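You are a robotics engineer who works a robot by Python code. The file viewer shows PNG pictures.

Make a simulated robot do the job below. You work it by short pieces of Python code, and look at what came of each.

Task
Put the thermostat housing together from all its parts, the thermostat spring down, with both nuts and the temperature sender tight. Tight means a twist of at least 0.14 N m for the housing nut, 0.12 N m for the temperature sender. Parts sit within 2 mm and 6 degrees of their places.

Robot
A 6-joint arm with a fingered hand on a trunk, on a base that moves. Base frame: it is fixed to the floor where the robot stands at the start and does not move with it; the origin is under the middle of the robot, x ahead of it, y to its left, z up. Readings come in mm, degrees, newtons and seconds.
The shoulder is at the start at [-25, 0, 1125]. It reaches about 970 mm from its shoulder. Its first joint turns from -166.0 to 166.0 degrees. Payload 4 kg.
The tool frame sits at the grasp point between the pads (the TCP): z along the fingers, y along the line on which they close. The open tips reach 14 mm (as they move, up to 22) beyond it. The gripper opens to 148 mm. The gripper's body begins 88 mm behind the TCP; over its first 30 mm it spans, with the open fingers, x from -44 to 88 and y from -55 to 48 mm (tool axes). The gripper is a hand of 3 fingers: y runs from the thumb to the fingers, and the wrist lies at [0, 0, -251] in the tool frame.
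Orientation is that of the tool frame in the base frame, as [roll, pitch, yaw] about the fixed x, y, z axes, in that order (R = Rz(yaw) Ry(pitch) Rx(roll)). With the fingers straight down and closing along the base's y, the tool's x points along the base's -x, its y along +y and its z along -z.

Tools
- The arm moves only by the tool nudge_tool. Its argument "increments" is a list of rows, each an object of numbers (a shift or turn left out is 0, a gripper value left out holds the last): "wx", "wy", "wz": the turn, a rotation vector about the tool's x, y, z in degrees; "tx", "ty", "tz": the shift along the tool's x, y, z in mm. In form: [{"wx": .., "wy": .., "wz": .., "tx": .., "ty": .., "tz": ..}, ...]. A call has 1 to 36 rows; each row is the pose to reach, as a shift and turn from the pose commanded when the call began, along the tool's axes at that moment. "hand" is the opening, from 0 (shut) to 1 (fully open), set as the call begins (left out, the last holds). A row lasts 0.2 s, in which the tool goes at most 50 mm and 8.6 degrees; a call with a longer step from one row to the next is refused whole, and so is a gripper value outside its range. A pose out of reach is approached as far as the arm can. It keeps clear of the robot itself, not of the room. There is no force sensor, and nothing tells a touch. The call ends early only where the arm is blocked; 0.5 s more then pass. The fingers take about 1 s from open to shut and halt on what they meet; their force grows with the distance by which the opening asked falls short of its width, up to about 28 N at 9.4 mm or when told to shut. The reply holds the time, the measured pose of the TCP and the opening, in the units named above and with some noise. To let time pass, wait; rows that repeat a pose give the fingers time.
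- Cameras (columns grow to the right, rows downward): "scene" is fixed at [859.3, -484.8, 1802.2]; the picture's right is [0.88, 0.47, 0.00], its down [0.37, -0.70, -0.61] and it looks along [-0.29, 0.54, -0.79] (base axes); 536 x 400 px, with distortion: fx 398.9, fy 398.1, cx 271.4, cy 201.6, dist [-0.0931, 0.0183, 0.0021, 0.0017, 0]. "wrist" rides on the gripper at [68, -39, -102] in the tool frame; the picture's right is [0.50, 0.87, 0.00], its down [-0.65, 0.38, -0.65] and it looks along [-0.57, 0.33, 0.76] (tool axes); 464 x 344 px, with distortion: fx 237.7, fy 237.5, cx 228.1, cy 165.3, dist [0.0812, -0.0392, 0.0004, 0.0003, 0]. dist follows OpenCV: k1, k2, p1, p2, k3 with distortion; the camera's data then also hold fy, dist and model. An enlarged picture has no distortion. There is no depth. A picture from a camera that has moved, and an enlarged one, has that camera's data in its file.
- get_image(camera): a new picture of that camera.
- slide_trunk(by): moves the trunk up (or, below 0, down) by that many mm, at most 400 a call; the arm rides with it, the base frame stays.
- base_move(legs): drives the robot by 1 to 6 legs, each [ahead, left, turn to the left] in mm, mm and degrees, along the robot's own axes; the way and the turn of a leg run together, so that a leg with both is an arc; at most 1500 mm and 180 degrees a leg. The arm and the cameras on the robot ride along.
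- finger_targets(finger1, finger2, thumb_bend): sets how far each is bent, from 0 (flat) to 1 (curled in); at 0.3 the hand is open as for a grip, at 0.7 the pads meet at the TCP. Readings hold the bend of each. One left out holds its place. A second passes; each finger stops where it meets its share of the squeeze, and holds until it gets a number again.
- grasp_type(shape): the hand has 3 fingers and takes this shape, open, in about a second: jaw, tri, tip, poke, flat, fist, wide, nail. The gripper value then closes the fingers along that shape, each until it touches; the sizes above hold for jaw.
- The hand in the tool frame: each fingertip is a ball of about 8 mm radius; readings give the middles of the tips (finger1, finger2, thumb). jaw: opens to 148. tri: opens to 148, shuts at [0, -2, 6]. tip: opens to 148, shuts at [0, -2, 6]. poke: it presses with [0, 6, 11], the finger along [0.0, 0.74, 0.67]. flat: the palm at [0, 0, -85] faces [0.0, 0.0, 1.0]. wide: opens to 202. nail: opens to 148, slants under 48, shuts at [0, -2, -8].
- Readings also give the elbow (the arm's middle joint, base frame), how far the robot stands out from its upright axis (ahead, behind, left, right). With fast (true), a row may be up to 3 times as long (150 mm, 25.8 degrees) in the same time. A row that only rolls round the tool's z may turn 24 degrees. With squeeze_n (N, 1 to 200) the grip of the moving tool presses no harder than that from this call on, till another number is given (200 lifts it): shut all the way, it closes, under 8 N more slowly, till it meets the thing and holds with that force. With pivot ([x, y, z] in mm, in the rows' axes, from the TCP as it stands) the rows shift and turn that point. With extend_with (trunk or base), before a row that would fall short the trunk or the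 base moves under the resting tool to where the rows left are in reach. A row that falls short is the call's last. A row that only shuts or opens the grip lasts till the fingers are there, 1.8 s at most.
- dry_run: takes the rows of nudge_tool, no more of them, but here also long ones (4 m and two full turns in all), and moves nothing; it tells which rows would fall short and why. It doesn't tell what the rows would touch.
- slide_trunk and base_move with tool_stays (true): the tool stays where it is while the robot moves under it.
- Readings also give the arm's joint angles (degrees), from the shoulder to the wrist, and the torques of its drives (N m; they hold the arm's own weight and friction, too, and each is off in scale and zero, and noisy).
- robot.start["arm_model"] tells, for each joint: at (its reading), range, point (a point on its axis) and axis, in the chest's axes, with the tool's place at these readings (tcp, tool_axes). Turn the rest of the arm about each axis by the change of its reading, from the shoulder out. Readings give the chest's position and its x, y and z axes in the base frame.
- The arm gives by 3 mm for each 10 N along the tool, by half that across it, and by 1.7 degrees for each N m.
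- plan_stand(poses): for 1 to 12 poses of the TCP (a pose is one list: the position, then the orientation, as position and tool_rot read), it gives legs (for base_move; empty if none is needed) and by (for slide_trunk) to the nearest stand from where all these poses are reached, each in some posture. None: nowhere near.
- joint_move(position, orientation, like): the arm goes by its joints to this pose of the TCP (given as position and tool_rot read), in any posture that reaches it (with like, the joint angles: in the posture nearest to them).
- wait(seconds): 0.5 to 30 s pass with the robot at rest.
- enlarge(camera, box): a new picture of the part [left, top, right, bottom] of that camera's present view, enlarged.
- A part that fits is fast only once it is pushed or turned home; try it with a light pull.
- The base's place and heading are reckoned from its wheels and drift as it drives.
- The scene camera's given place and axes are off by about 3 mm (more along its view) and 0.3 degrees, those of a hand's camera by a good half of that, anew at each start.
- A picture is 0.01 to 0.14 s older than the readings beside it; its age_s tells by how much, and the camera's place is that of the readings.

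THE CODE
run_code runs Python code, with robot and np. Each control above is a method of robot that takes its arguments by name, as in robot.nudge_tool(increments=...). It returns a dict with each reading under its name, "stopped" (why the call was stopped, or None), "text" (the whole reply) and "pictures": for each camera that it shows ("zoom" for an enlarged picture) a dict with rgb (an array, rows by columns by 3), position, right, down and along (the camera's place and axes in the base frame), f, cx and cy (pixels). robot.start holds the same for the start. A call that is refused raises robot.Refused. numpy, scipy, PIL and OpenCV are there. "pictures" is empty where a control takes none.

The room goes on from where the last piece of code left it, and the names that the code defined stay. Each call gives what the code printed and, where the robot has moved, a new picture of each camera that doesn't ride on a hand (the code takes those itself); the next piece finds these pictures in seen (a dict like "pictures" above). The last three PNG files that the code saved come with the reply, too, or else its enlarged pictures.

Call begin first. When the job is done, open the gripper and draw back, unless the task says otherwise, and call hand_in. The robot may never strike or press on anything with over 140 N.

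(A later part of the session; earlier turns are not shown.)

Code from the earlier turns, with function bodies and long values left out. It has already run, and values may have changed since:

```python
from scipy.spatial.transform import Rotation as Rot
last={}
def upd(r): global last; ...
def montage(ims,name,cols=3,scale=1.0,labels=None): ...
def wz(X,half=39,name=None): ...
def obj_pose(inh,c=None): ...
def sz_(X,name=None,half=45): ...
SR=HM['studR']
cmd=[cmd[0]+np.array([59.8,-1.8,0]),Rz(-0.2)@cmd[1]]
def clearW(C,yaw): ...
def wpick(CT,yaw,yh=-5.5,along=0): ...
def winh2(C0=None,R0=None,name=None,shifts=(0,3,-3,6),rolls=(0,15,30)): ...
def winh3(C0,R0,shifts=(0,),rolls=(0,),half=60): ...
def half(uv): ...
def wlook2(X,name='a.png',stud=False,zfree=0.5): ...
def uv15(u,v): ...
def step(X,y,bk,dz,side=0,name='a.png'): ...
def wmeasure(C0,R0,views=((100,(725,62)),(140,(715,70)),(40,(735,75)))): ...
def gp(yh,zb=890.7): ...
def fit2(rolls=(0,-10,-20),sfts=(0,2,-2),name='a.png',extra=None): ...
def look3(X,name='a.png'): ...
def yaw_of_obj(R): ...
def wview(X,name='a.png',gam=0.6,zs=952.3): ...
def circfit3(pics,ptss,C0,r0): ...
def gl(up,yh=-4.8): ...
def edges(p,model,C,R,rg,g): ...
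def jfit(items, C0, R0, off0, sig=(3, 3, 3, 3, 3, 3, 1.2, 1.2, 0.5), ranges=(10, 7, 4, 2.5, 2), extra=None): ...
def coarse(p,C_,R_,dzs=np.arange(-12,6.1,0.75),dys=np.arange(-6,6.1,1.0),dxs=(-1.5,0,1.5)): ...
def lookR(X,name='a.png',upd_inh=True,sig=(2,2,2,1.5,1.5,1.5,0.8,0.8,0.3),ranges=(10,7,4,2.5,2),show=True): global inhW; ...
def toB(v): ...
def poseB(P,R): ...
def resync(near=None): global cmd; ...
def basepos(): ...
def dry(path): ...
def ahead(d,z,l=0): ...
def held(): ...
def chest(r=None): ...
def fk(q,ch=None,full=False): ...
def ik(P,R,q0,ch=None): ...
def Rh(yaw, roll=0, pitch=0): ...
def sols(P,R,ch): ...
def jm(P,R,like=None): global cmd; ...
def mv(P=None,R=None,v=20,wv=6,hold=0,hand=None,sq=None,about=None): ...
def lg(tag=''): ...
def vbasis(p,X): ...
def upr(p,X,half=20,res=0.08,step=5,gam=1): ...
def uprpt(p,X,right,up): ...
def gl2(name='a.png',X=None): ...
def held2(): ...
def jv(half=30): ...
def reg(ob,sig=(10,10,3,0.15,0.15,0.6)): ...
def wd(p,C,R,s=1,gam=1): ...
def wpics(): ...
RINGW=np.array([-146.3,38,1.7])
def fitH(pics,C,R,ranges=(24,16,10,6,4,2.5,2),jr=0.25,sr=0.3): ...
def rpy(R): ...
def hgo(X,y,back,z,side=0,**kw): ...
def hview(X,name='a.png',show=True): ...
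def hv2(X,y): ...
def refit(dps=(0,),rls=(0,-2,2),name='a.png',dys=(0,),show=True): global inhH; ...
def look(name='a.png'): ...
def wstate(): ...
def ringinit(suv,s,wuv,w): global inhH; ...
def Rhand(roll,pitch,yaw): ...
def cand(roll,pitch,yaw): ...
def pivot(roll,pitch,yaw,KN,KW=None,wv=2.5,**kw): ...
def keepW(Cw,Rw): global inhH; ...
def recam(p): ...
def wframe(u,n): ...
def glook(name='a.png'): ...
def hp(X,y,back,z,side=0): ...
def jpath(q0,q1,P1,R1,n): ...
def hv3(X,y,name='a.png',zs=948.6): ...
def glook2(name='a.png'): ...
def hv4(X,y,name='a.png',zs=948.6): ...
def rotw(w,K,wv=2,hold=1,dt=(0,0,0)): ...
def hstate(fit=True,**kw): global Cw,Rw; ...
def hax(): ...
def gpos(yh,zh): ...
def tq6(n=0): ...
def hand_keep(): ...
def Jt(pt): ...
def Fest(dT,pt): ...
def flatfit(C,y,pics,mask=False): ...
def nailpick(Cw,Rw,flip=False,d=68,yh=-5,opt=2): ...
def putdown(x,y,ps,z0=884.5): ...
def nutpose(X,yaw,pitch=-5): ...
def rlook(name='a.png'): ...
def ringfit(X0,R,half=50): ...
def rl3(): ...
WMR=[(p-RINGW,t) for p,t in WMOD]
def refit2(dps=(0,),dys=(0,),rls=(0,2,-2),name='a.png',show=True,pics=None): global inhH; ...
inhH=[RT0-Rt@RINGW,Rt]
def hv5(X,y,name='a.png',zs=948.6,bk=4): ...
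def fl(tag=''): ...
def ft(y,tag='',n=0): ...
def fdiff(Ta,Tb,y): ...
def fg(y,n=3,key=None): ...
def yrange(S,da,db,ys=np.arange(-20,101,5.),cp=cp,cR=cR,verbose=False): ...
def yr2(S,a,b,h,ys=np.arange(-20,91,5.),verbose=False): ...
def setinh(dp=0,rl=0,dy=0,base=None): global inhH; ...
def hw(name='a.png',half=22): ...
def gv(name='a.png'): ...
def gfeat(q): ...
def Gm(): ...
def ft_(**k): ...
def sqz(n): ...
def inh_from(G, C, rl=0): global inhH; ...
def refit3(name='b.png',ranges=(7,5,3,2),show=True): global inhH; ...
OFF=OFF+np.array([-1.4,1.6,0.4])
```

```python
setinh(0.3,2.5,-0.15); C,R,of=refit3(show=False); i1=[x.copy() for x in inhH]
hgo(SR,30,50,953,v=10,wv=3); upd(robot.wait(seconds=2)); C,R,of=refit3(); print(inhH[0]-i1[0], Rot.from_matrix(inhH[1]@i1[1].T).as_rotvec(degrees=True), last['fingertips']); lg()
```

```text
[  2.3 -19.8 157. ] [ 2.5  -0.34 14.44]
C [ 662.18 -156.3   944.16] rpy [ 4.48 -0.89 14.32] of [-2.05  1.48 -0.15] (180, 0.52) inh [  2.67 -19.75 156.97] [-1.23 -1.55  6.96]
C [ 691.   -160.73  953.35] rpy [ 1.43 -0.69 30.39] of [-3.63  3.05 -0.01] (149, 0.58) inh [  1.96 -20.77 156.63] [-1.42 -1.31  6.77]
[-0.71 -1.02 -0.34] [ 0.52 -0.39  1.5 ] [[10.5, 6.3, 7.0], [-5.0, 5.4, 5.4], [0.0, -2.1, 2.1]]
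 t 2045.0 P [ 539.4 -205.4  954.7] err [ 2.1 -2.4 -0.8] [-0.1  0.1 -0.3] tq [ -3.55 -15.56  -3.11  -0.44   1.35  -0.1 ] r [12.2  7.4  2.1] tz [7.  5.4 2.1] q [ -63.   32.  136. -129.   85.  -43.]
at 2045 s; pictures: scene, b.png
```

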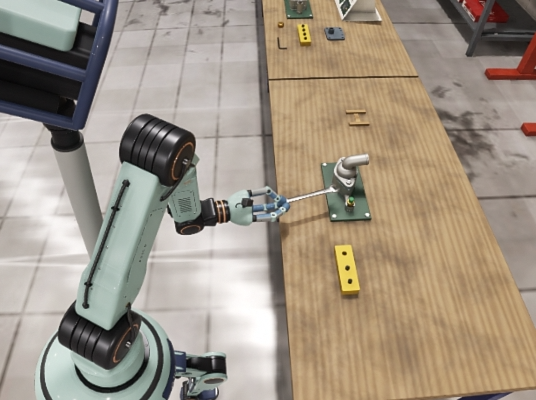

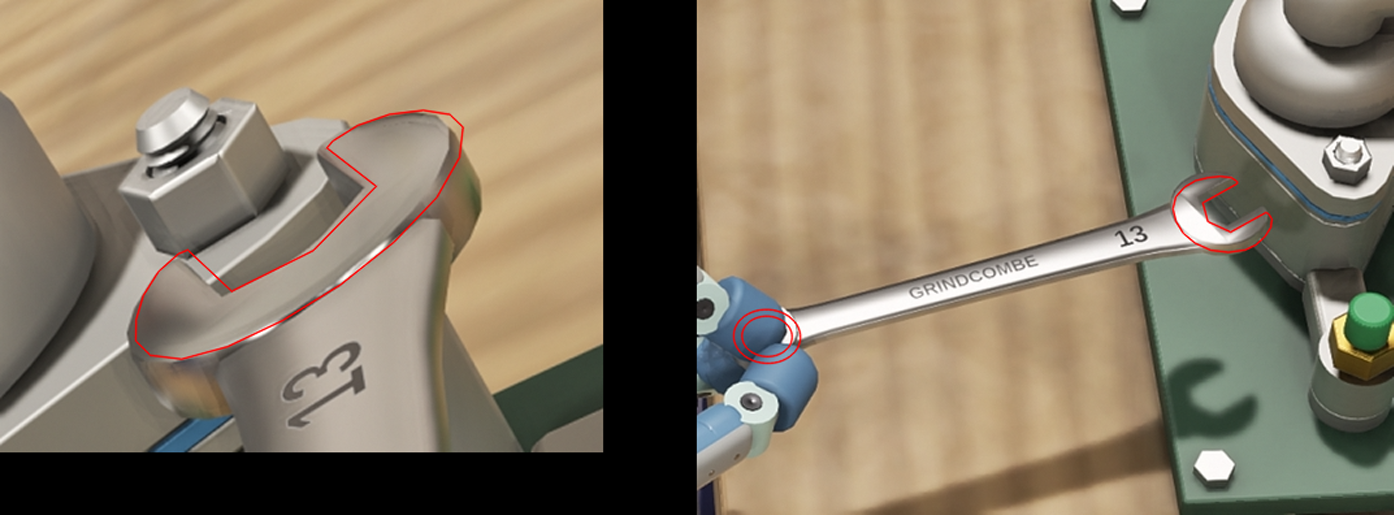

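```python
setinh(0,0.5,0.25)
hgo(SR,40.5,22,949.5,v=8,wv=3); lg(); hv5(SR,40.5,bk=8);
```

```text
[  1.4 -21.1 156.6] [ 1.91 -0.83 30.64]
 t 2046.5 P [ 576.7 -221.5  951.6] err [-0.8 -1.4 -1.7] [-0.1  0.1 -0.2] tq [ -2.65 -15.5   -2.39  -0.46   1.29  -0.08] r [12.2  7.4  2.1] tz [7.  5.4 2.1] q [ -51.   29.  140. -151.   82.  -42.]
at 2046 s; pictures: scene, a.png
```

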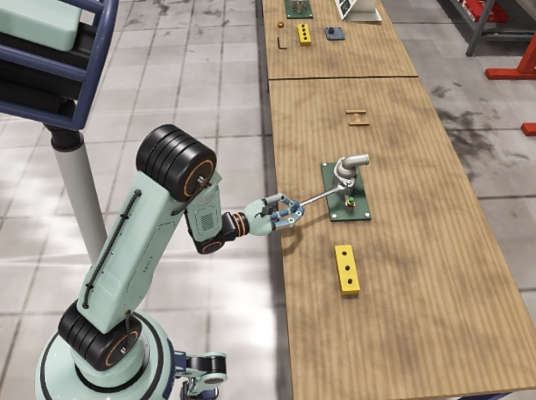

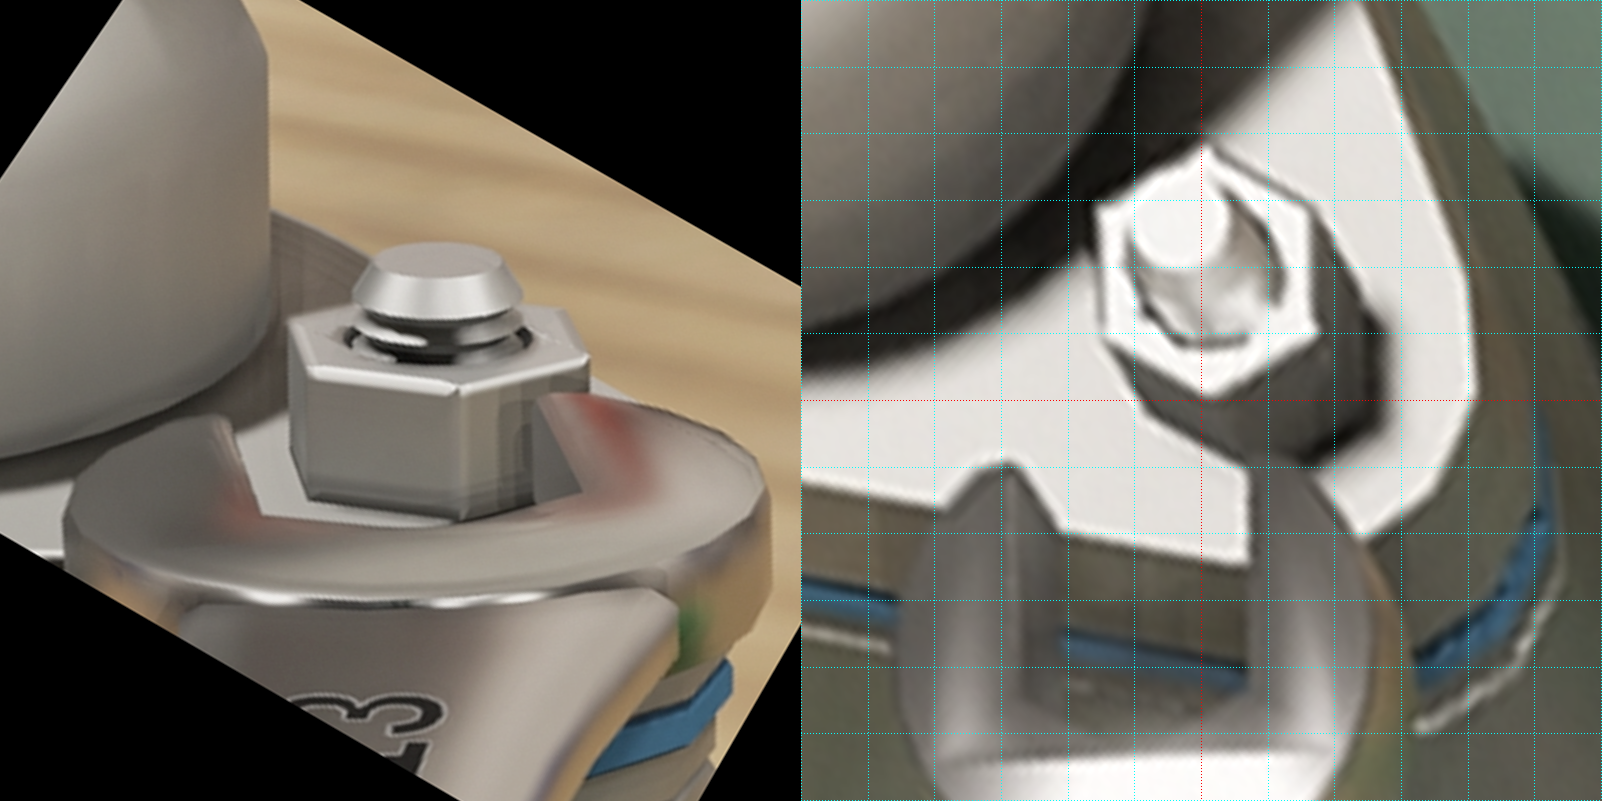

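```python
setinh(0.35,-2.8,0.4); OFF=OFF+np.array([1.1,-3.0,0]); print(OFF)
hgo(SR,40.6,17,948.5,v=4,wv=2); lg(); Tref=tq6(1); Gref=Gm(); hv5(SR,40.6);
```

```text
[  0.1 -20.8 156.7] [-2.62  1.05 40.88]
[-1.7 -1.4 -0.2]
 t 2047.3 P [ 581.7 -221.5  950.4] err [ 1.4 -1.2 -1. ] [ 0.1 -0.   0.1] tq [ -3.27 -15.8   -2.7   -0.31   1.38  -0.16] r [12.2  7.4  2.1] tz [7.  5.4 2.1] q [ -50.   30.  139. -153.   82.  -39.]
at 2048 s; pictures: scene, a.png
```

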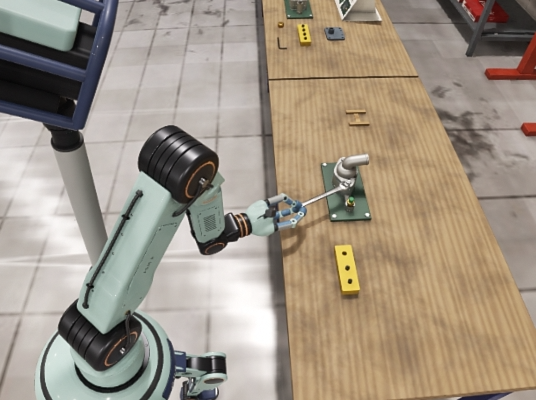

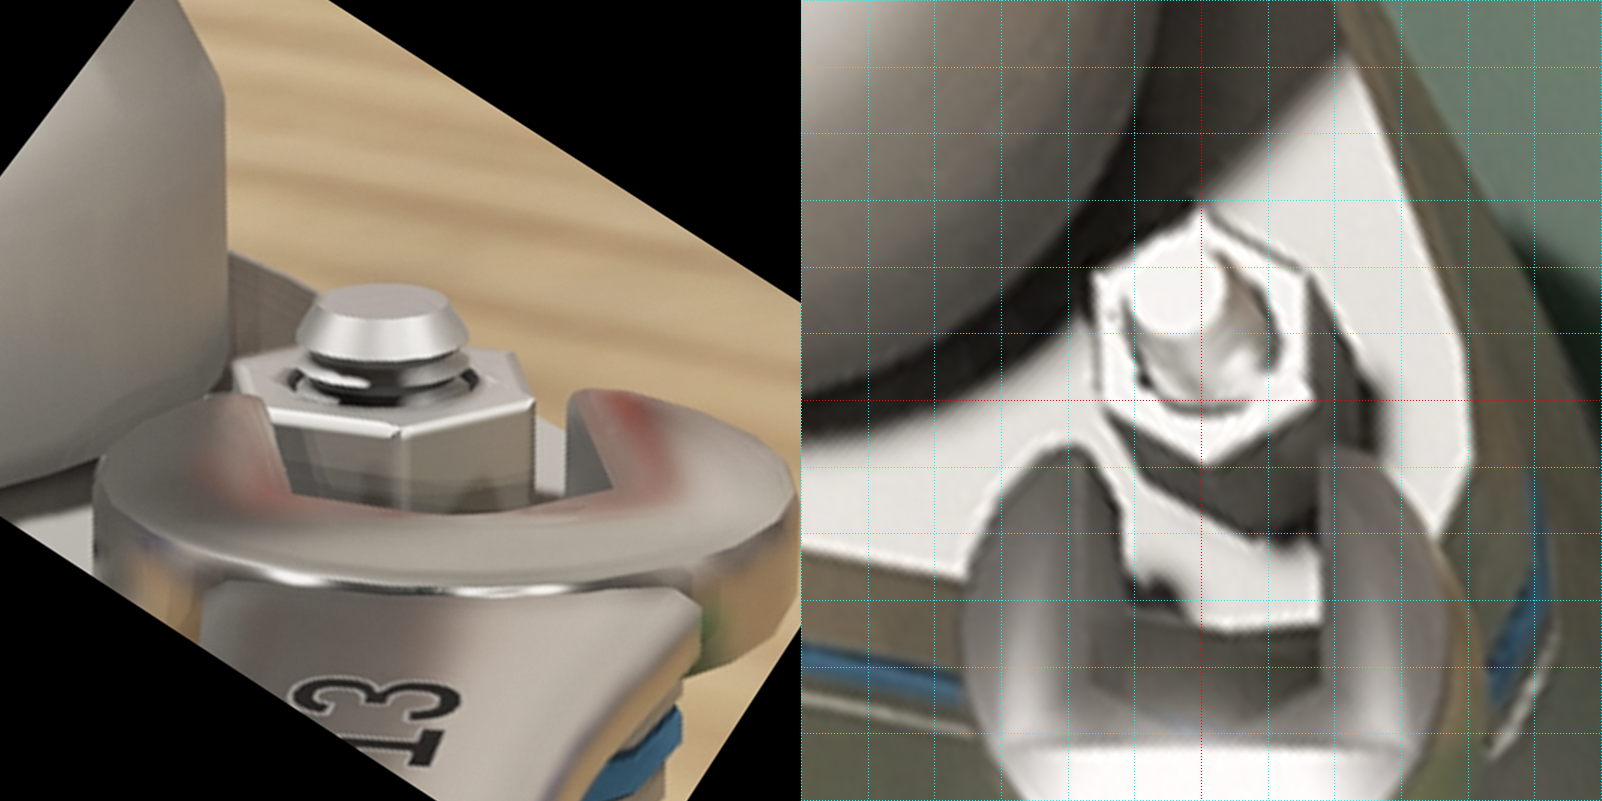

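```python
hgo(SR,40.6,16,946.6,side=0.6,v=2); hgo(SR,40.6,10.5,946.6,side=0.6,v=2); fg(40.6,0,'x'); hv5(SR,40.6);
```

```text
y 40.6 Ftan -0.15 Fax 0.06 Fz 0.10 dT [-0.27  0.5  -0.18  0.08 -0.    0.07] r [11.   7.4  1.1] err [ 2.  -1.3 -1.3]
at 2049 s; pictures: scene, a.png
```

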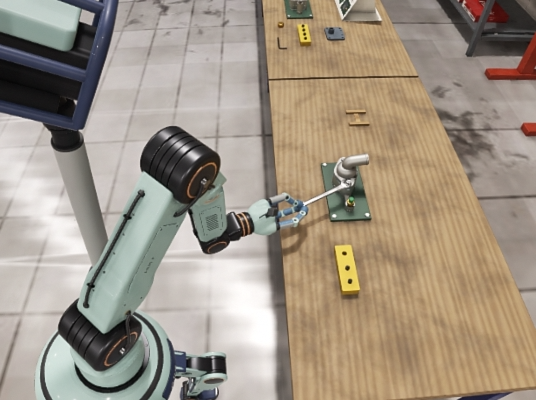

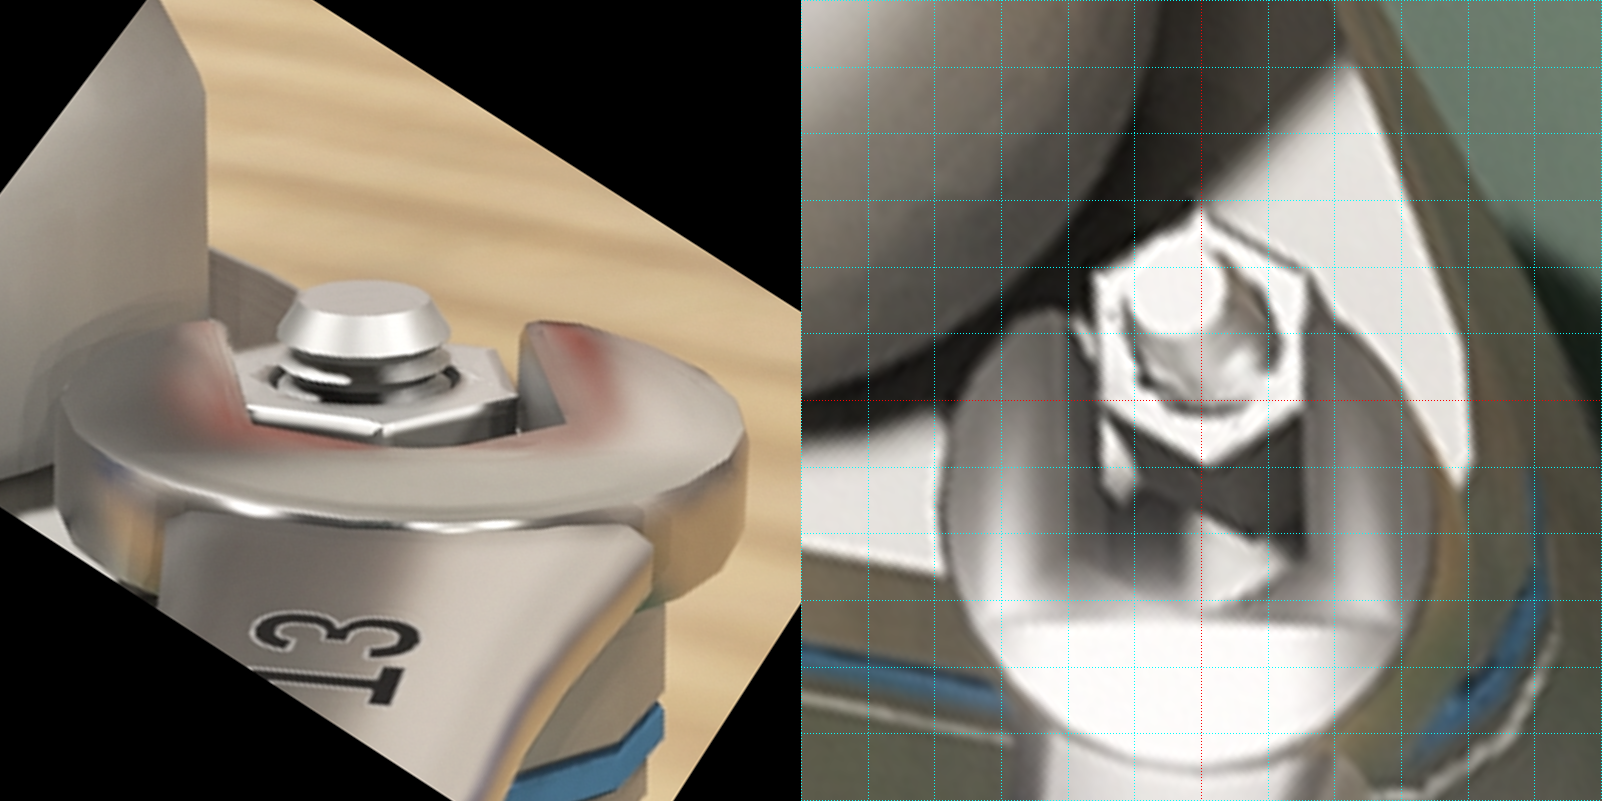

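```python
setinh(-1.6,0,0)
hgo(SR,40.6,9,947.4,side=0.5,v=2,wv=1); hgo(SR,40.6,3,947.2,side=0.5,v=2); fg(40.6,0,'x'); hv5(SR,40.6); gv('b.png')
```

```text
[  2.2 -24.5 156.1] [-0.4  -1.55 40.61]
y 40.6 Ftan 0.02 Fax 1.83 Fz 0.83 dT [ 0.55  0.64 -0.24 -0.05 -0.13  0.04] r [11.   7.4  1.1] err [ 1.1 -1.8 -1.1]
[0.68, 0.71, 0.74] [[8.8, 6.6, 5.8], [-5.0, 5.4, 5.4], [0.2, -1.1, 1.8]] 0.2
at 2051 s; pictures: scene, a.png, b.png
```

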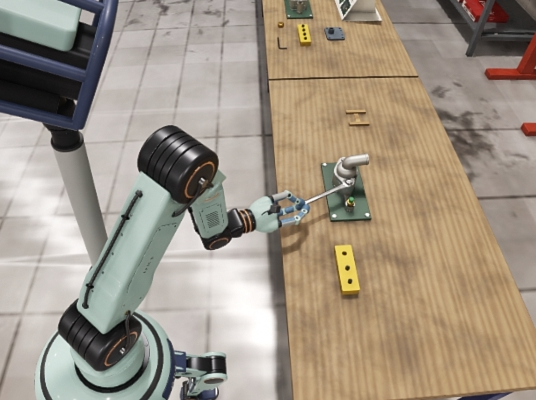

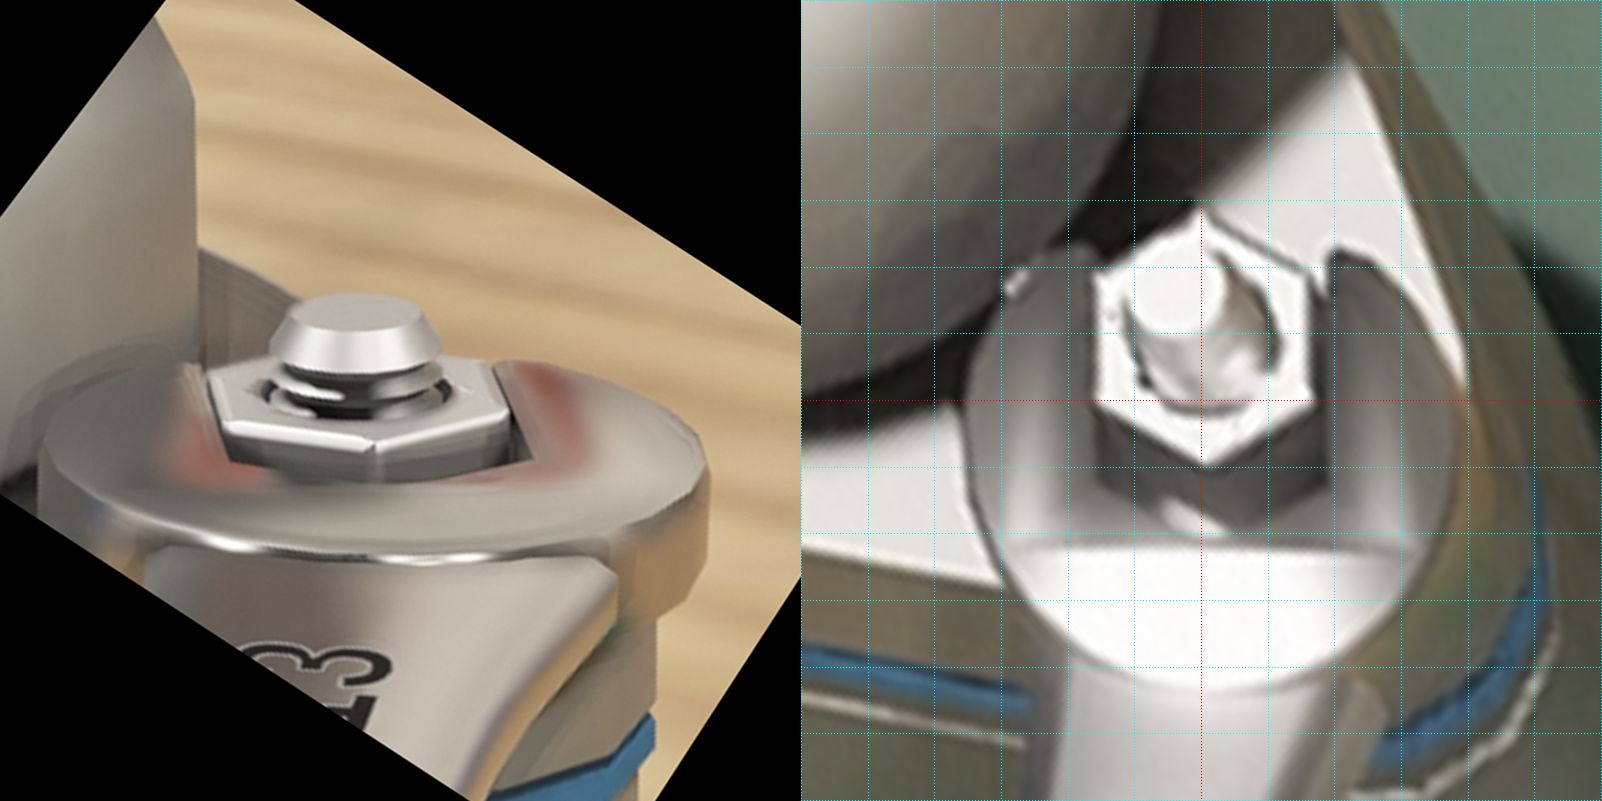

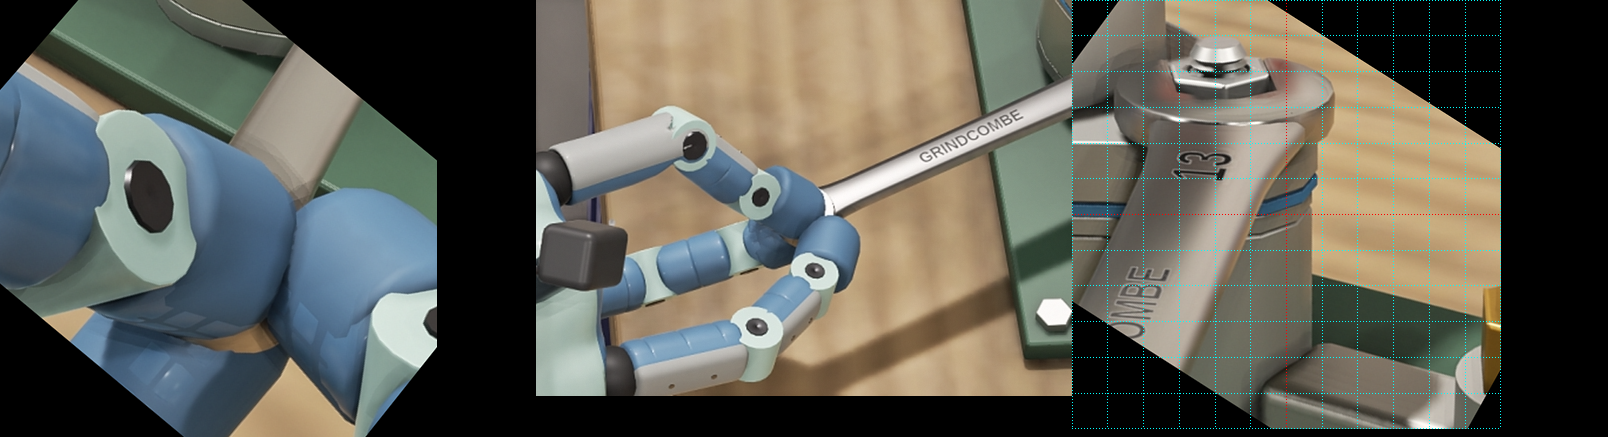

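```python
for y in [38,35,32,29,26,23]:
    hgo(SR,y,2.0,947.3,side=0.4,v=5,wv=1.6); f=fg(y,2)
    if f>1.8: break
hv5(SR,y); gv('b.png'); lg()
```

```text
y 38 Ftan 0.21 Fax 1.03 Fz 0.22 dT [ 0.37  0.38 -0.1  -0.12 -0.01  0.09] r [11.   7.4  1.1] err [ 0.3 -1.2 -2.4]
y 35 Ftan 0.29 Fax -0.47 Fz 0.54 dT [-0.09  0.6   0.35 -0.05 -0.15  0.07] r [11.   7.4  0.4] err [-0.4 -0.9 -2.1]
y 32 Ftan 0.28 Fax -0.36 Fz 0.06 dT [-0.04  0.21  0.26 -0.09 -0.04  0.1 ] r [11.   7.4  0.4] err [ 0.7 -2.4 -0.7]
y 29 Ftan 0.43 Fax 0.23 Fz 0.14 dT [-0.03  0.41  0.05 -0.13 -0.04  0.06] r [11.   7.4  0.4] err [ 0.9 -1.9 -1.1]
y 26 Ftan 0.54 Fax 1.15 Fz 0.05 dT [ 0.26  0.31 -0.08 -0.2   0.    0.08] r [11.   8.2  0.4] err [-0.5 -0.3 -1.1]
y 23 Ftan 0.38 Fax 1.80 Fz 0.23 dT [ 0.6  -0.16 -0.02 -0.16 -0.03  0.05] r [11.   8.2  0.4] err [-0.2 -1.  -0.4]
[0.68, 0.71, 0.74] [[8.8, 6.6, 5.8], [-5.1, 6.4, 4.6], [0.3, 0.3, 1.2]] 0.2
 t 2059.3 P [ 577.9 -164.9  949.4] err [-0.2 -1.  -0.4] [ 0.1  0.1 -0.3] tq [ -3.41 -18.27  -4.51  -0.74   1.27  -0.08] r [11.   8.2  0.4] tz [5.8 4.6 1.2] q [ -64.   36.  121. -120.   80.  -51.]
at 2059 s; pictures: scene, a.png, b.png
```

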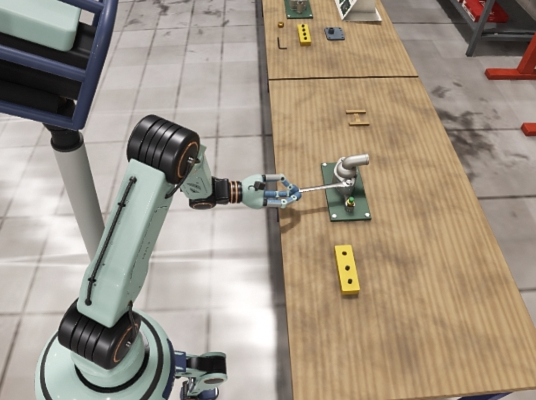

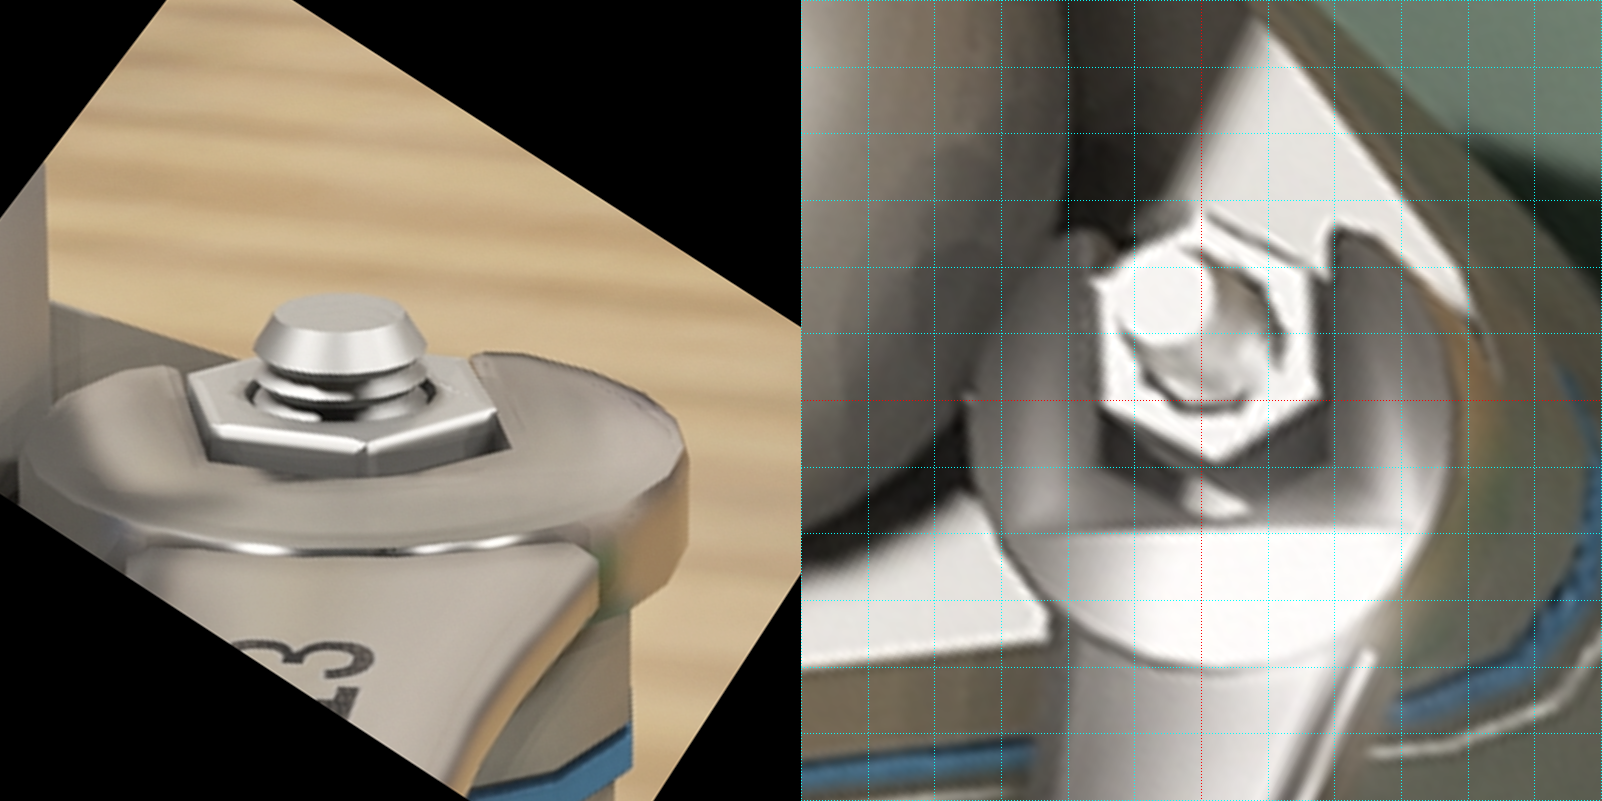

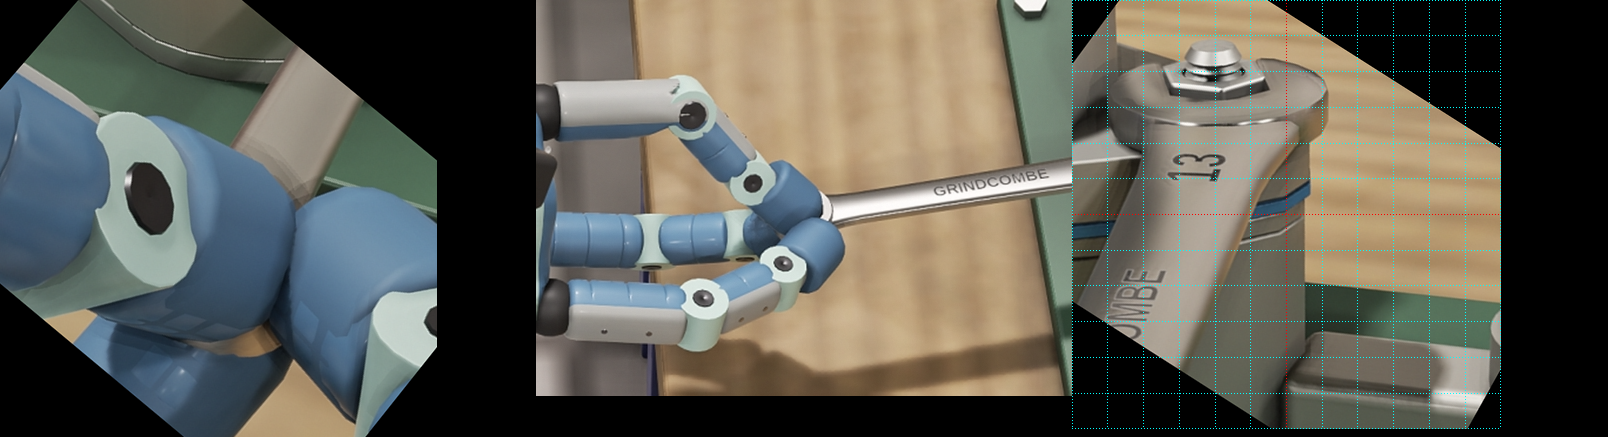

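```python
for y in [20,17,14,11,8,5,2]:
    hgo(SR,y,2.0,947.3,side=0.4,v=5,wv=1.6); f=fg(y,2)
    if f>1.8: break
hv5(SR,y); gv('b.png'); lg()
```

```text
y 20 Ftan 0.48 Fax 1.08 Fz 0.19 dT [ 0.37  0.03  0.24 -0.18 -0.05  0.07] r [11.   8.2  0.4] err [-1.2 -1.5 -1.6]
y 17 Ftan 0.66 Fax 1.48 Fz 0.18 dT [ 0.47 -0.26  0.25 -0.23 -0.07  0.04] r [11.   8.2  0.4] err [ 0.6 -0.3 -1.1]
y 14 Ftan 0.38 Fax -0.71 Fz 0.48 dT [-0.31  0.16  0.69 -0.06 -0.17  0.09] r [11.   8.2  1.9] err [ 1.3 -0.3 -1.3]
y 11 Ftan 0.80 Fax 0.61 Fz 0.43 dT [ 0.12  0.02  0.67 -0.21 -0.18  0.12] r [11.   8.2  1.9] err [ 2.1 -0.7 -0.1]
y 8 Ftan 0.61 Fax 1.47 Fz 0.35 dT [ 0.6  -0.01  0.53 -0.19 -0.12  0.11] r [11.   8.2  1.9] err [ 1.4 -0.9 -0.4]
y 5 Ftan 0.71 Fax 2.25 Fz 0.30 dT [ 0.99 -0.13  0.59 -0.25 -0.11  0.07] r [11.   8.2  1.9] err [ 0.6 -0.8 -1.2]
y 2 Ftan 0.84 Fax 1.50 Fz 0.29 dT [ 0.6  -0.19  0.76 -0.25 -0.16  0.09] r [11.   8.2  1.9] err [ 1.1 -0.3 -1.5]
[0.68, 0.7, 0.75] [[8.8, 6.6, 5.8], [-5.1, 6.4, 4.6], [-1.0, 1.6, -0.5]] 0.2
 t 2069.1 P [ 579.4 -106.5  949.4] err [ 1.1 -0.3 -1.5] [-0.   0.2 -0.1] tq [ -4.15 -22.11  -5.57  -1.1    0.96  -0.03] r [11.   8.2  1.9] tz [ 5.8  4.6 -0.5] q [-70.  49.  90. -94.  88. -68.]
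at 2069 s; pictures: scene, a.png, b.png
```

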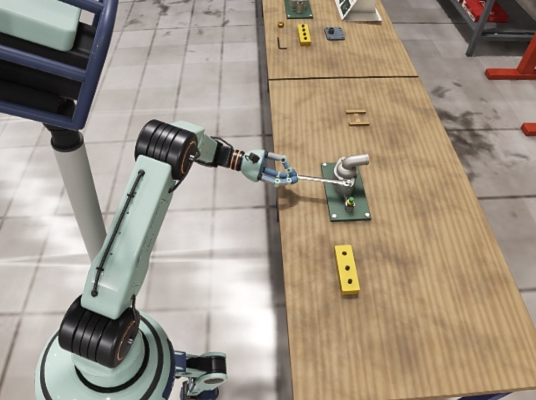

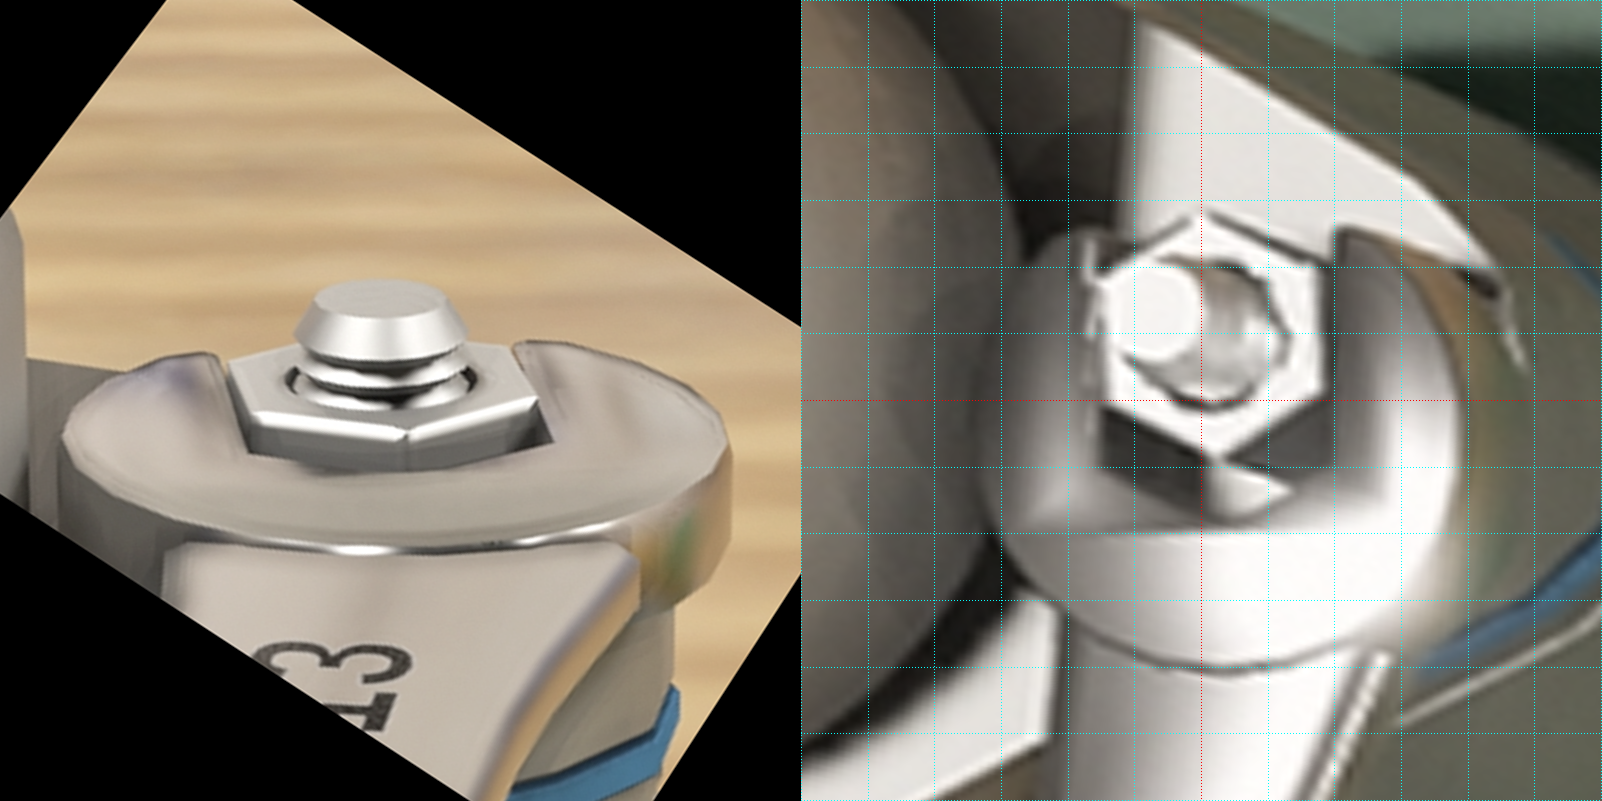

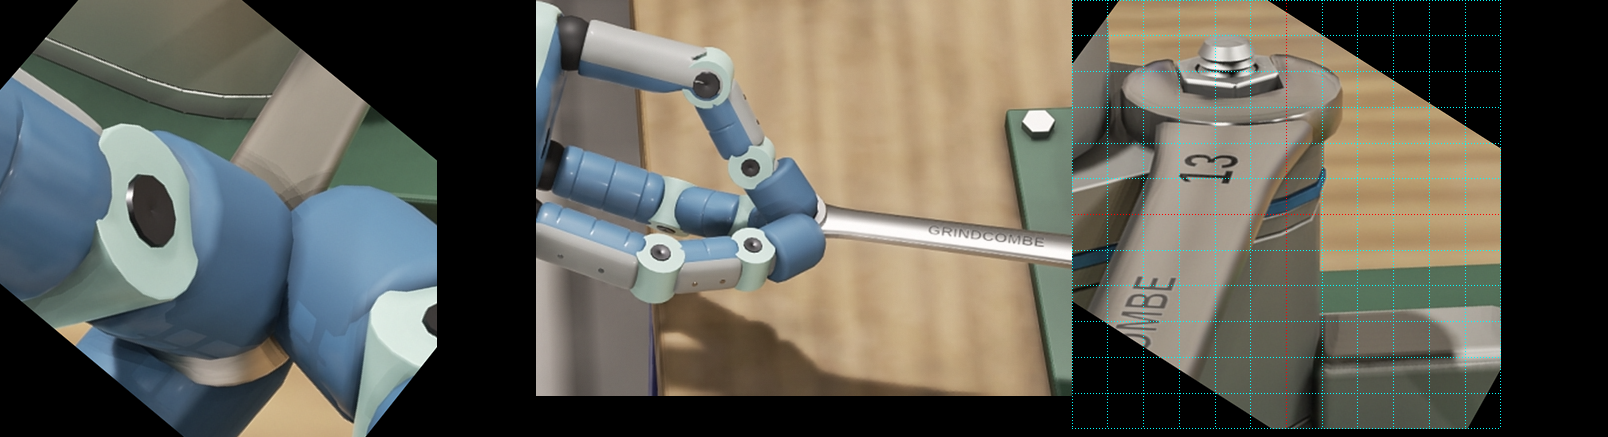

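```python
ft_(thumb_bend=0.735)
for y in [-1,-4,-7,-10,-13,-16]:
    hgo(SR,y,2.0,947.3,side=0.4,v=5,wv=1.6); f=fg(y,2)
    if f>2.0: break
hv5(SR,y); gv('b.png'); lg()
```

```text
{'thumb_bend': 0.735} [0.7, 0.71, 0.72] [[7.7, 4.9, 5.8], [-5.5, 3.6, 4.8], [0.3, -3.6, 3.7]]
y -1 Ftan 0.85 Fax 4.47 Fz 1.02 dT [ 2.37  0.03  0.72 -0.21 -0.25  0.07] r [9.1 6.6 4.1] err [ 0.6 -1.   1. ]
y -4 Ftan 0.81 Fax 5.34 Fz 0.89 dT [ 2.99 -0.26  0.82 -0.24 -0.21  0.12] r [9.1 6.6 4.5] err [-0.4  0.4 -0.9]
y -7 Ftan 1.07 Fax 3.64 Fz 0.84 dT [ 2.01 -0.01  1.07 -0.24 -0.29  0.08] r [9.1 6.6 4.5] err [-0.5 -0.   0.7]
y -10 Ftan 0.82 Fax 2.52 Fz 0.08 dT [ 1.39 -0.37  0.89 -0.28 -0.14  0.09] r [9.9 8.5 1.2] err [ 0.2 -0.1  0.8]
y -13 Ftan 0.99 Fax 0.67 Fz 0.31 dT [ 0.25 -0.12  1.16 -0.18 -0.25  0.07] r [9.9 8.5 1.2] err [ 1.  -1.1 -0.7]
y -16 Ftan 1.05 Fax 0.51 Fz -0.05 dT [ 0.13 -0.66  1.26 -0.23 -0.23  0.07] r [9.9 8.5 1.2] err [ 0.3 -0.6  0.3]
[0.69, 0.71, 0.74] [[8.0, 5.8, 5.3], [-5.1, 6.8, 3.7], [0.1, -1.2, 1.9]] 0.2
 t 2079.0 P [597.3 -59.8 949.4] err [ 0.3 -0.6  0.3] [ 0.1 -0.   0.1] tq [ -5.44 -25.87  -6.57  -1.34   0.57  -0.04] r [9.9 8.5 1.2] tz [5.3 3.7 1.9] q [-69.  68.  48. -84. 101. -88.]
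at 2079 s; pictures: scene, a.png, b.png
```

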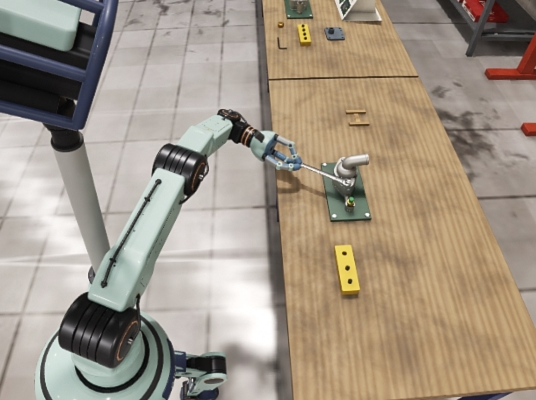

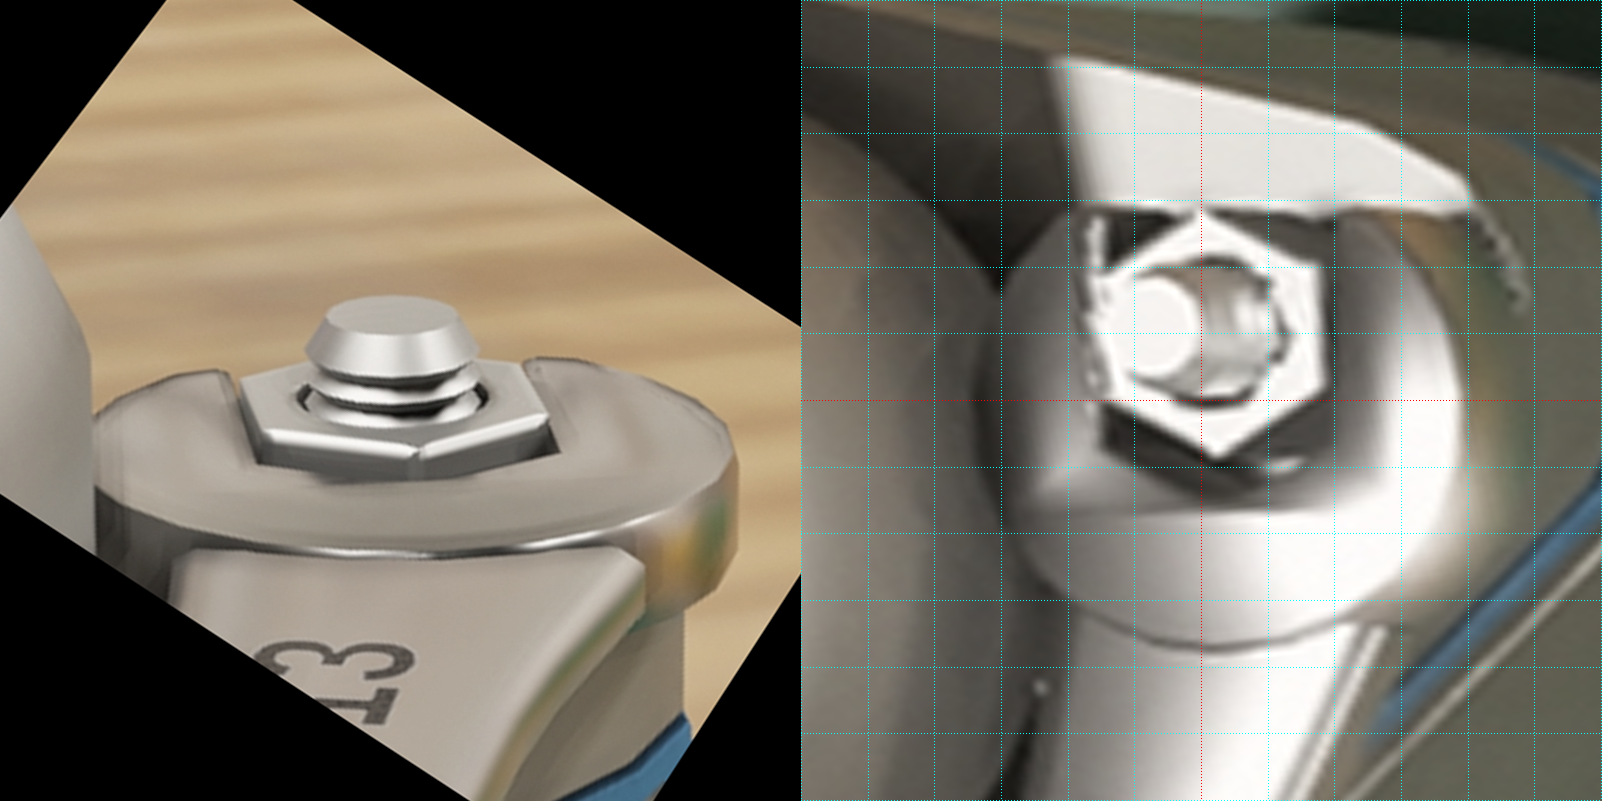

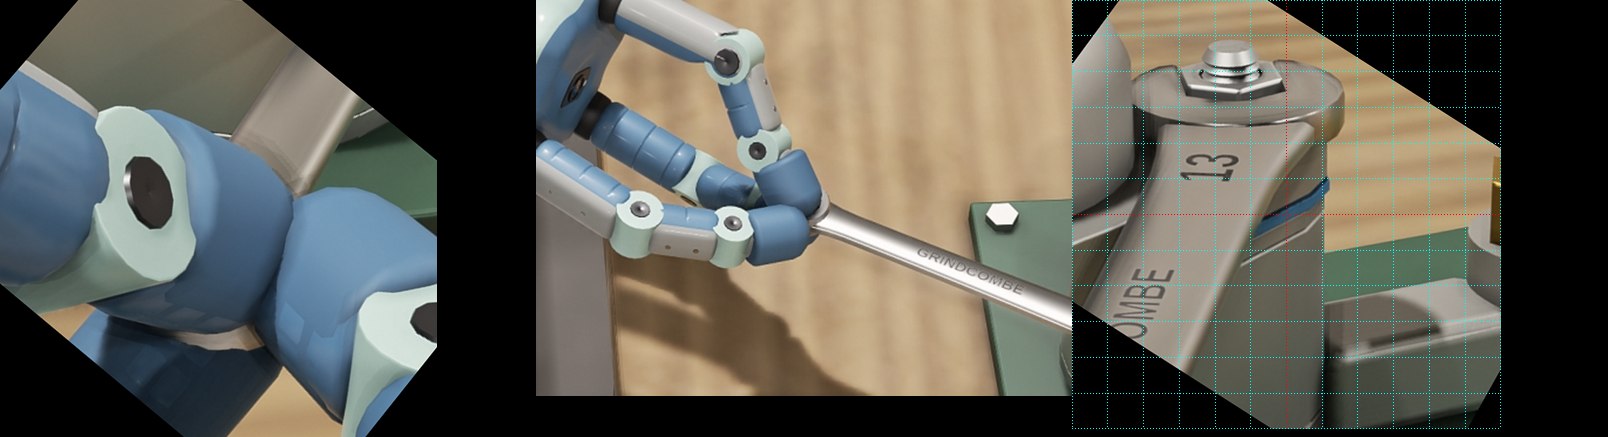

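```python
hgo(SR,-19,2.2,947.3,side=0.4,v=5,wv=1.5); fg(-19,6,'L'); 
hgo(SR,-16.3,2.6,947.5,side=0.4,v=5,wv=1.5); fg(-16.3,6,'U'); hv5(SR,-16.3); gv('b.png'); lg()
```

```text
y -19 Ftan 1.12 Fax 2.31 Fz 0.10 dT [ 1.41 -0.4   1.34 -0.26 -0.26  0.07] r [9.9 8.5 1.2] err [ 1.2 -1.2  0.5]
y -16.3 Ftan 0.32 Fax 0.24 Fz 0.31 dT [ 0.1   0.07  1.28 -0.06 -0.11  0.05] r [9.9 8.5 1.2] err [ 1.  -1.5 -1.4]
[0.69, 0.71, 0.74] [[8.0, 5.8, 5.3], [-5.1, 6.8, 3.7], [0.1, -1.2, 1.9]] 0.2
 t 2084.5 P [597.1 -58.9 949.6] err [ 1.  -1.5 -1.4] [ 0.1  0.1 -0.1] tq [ -5.46 -25.65  -6.54  -1.22   0.71  -0.06] r [9.9 8.5 1.2] tz [5.3 3.7 1.9] q [-69.  69.  46. -84. 101. -89.]
at 2085 s; pictures: scene, a.png, b.png
```

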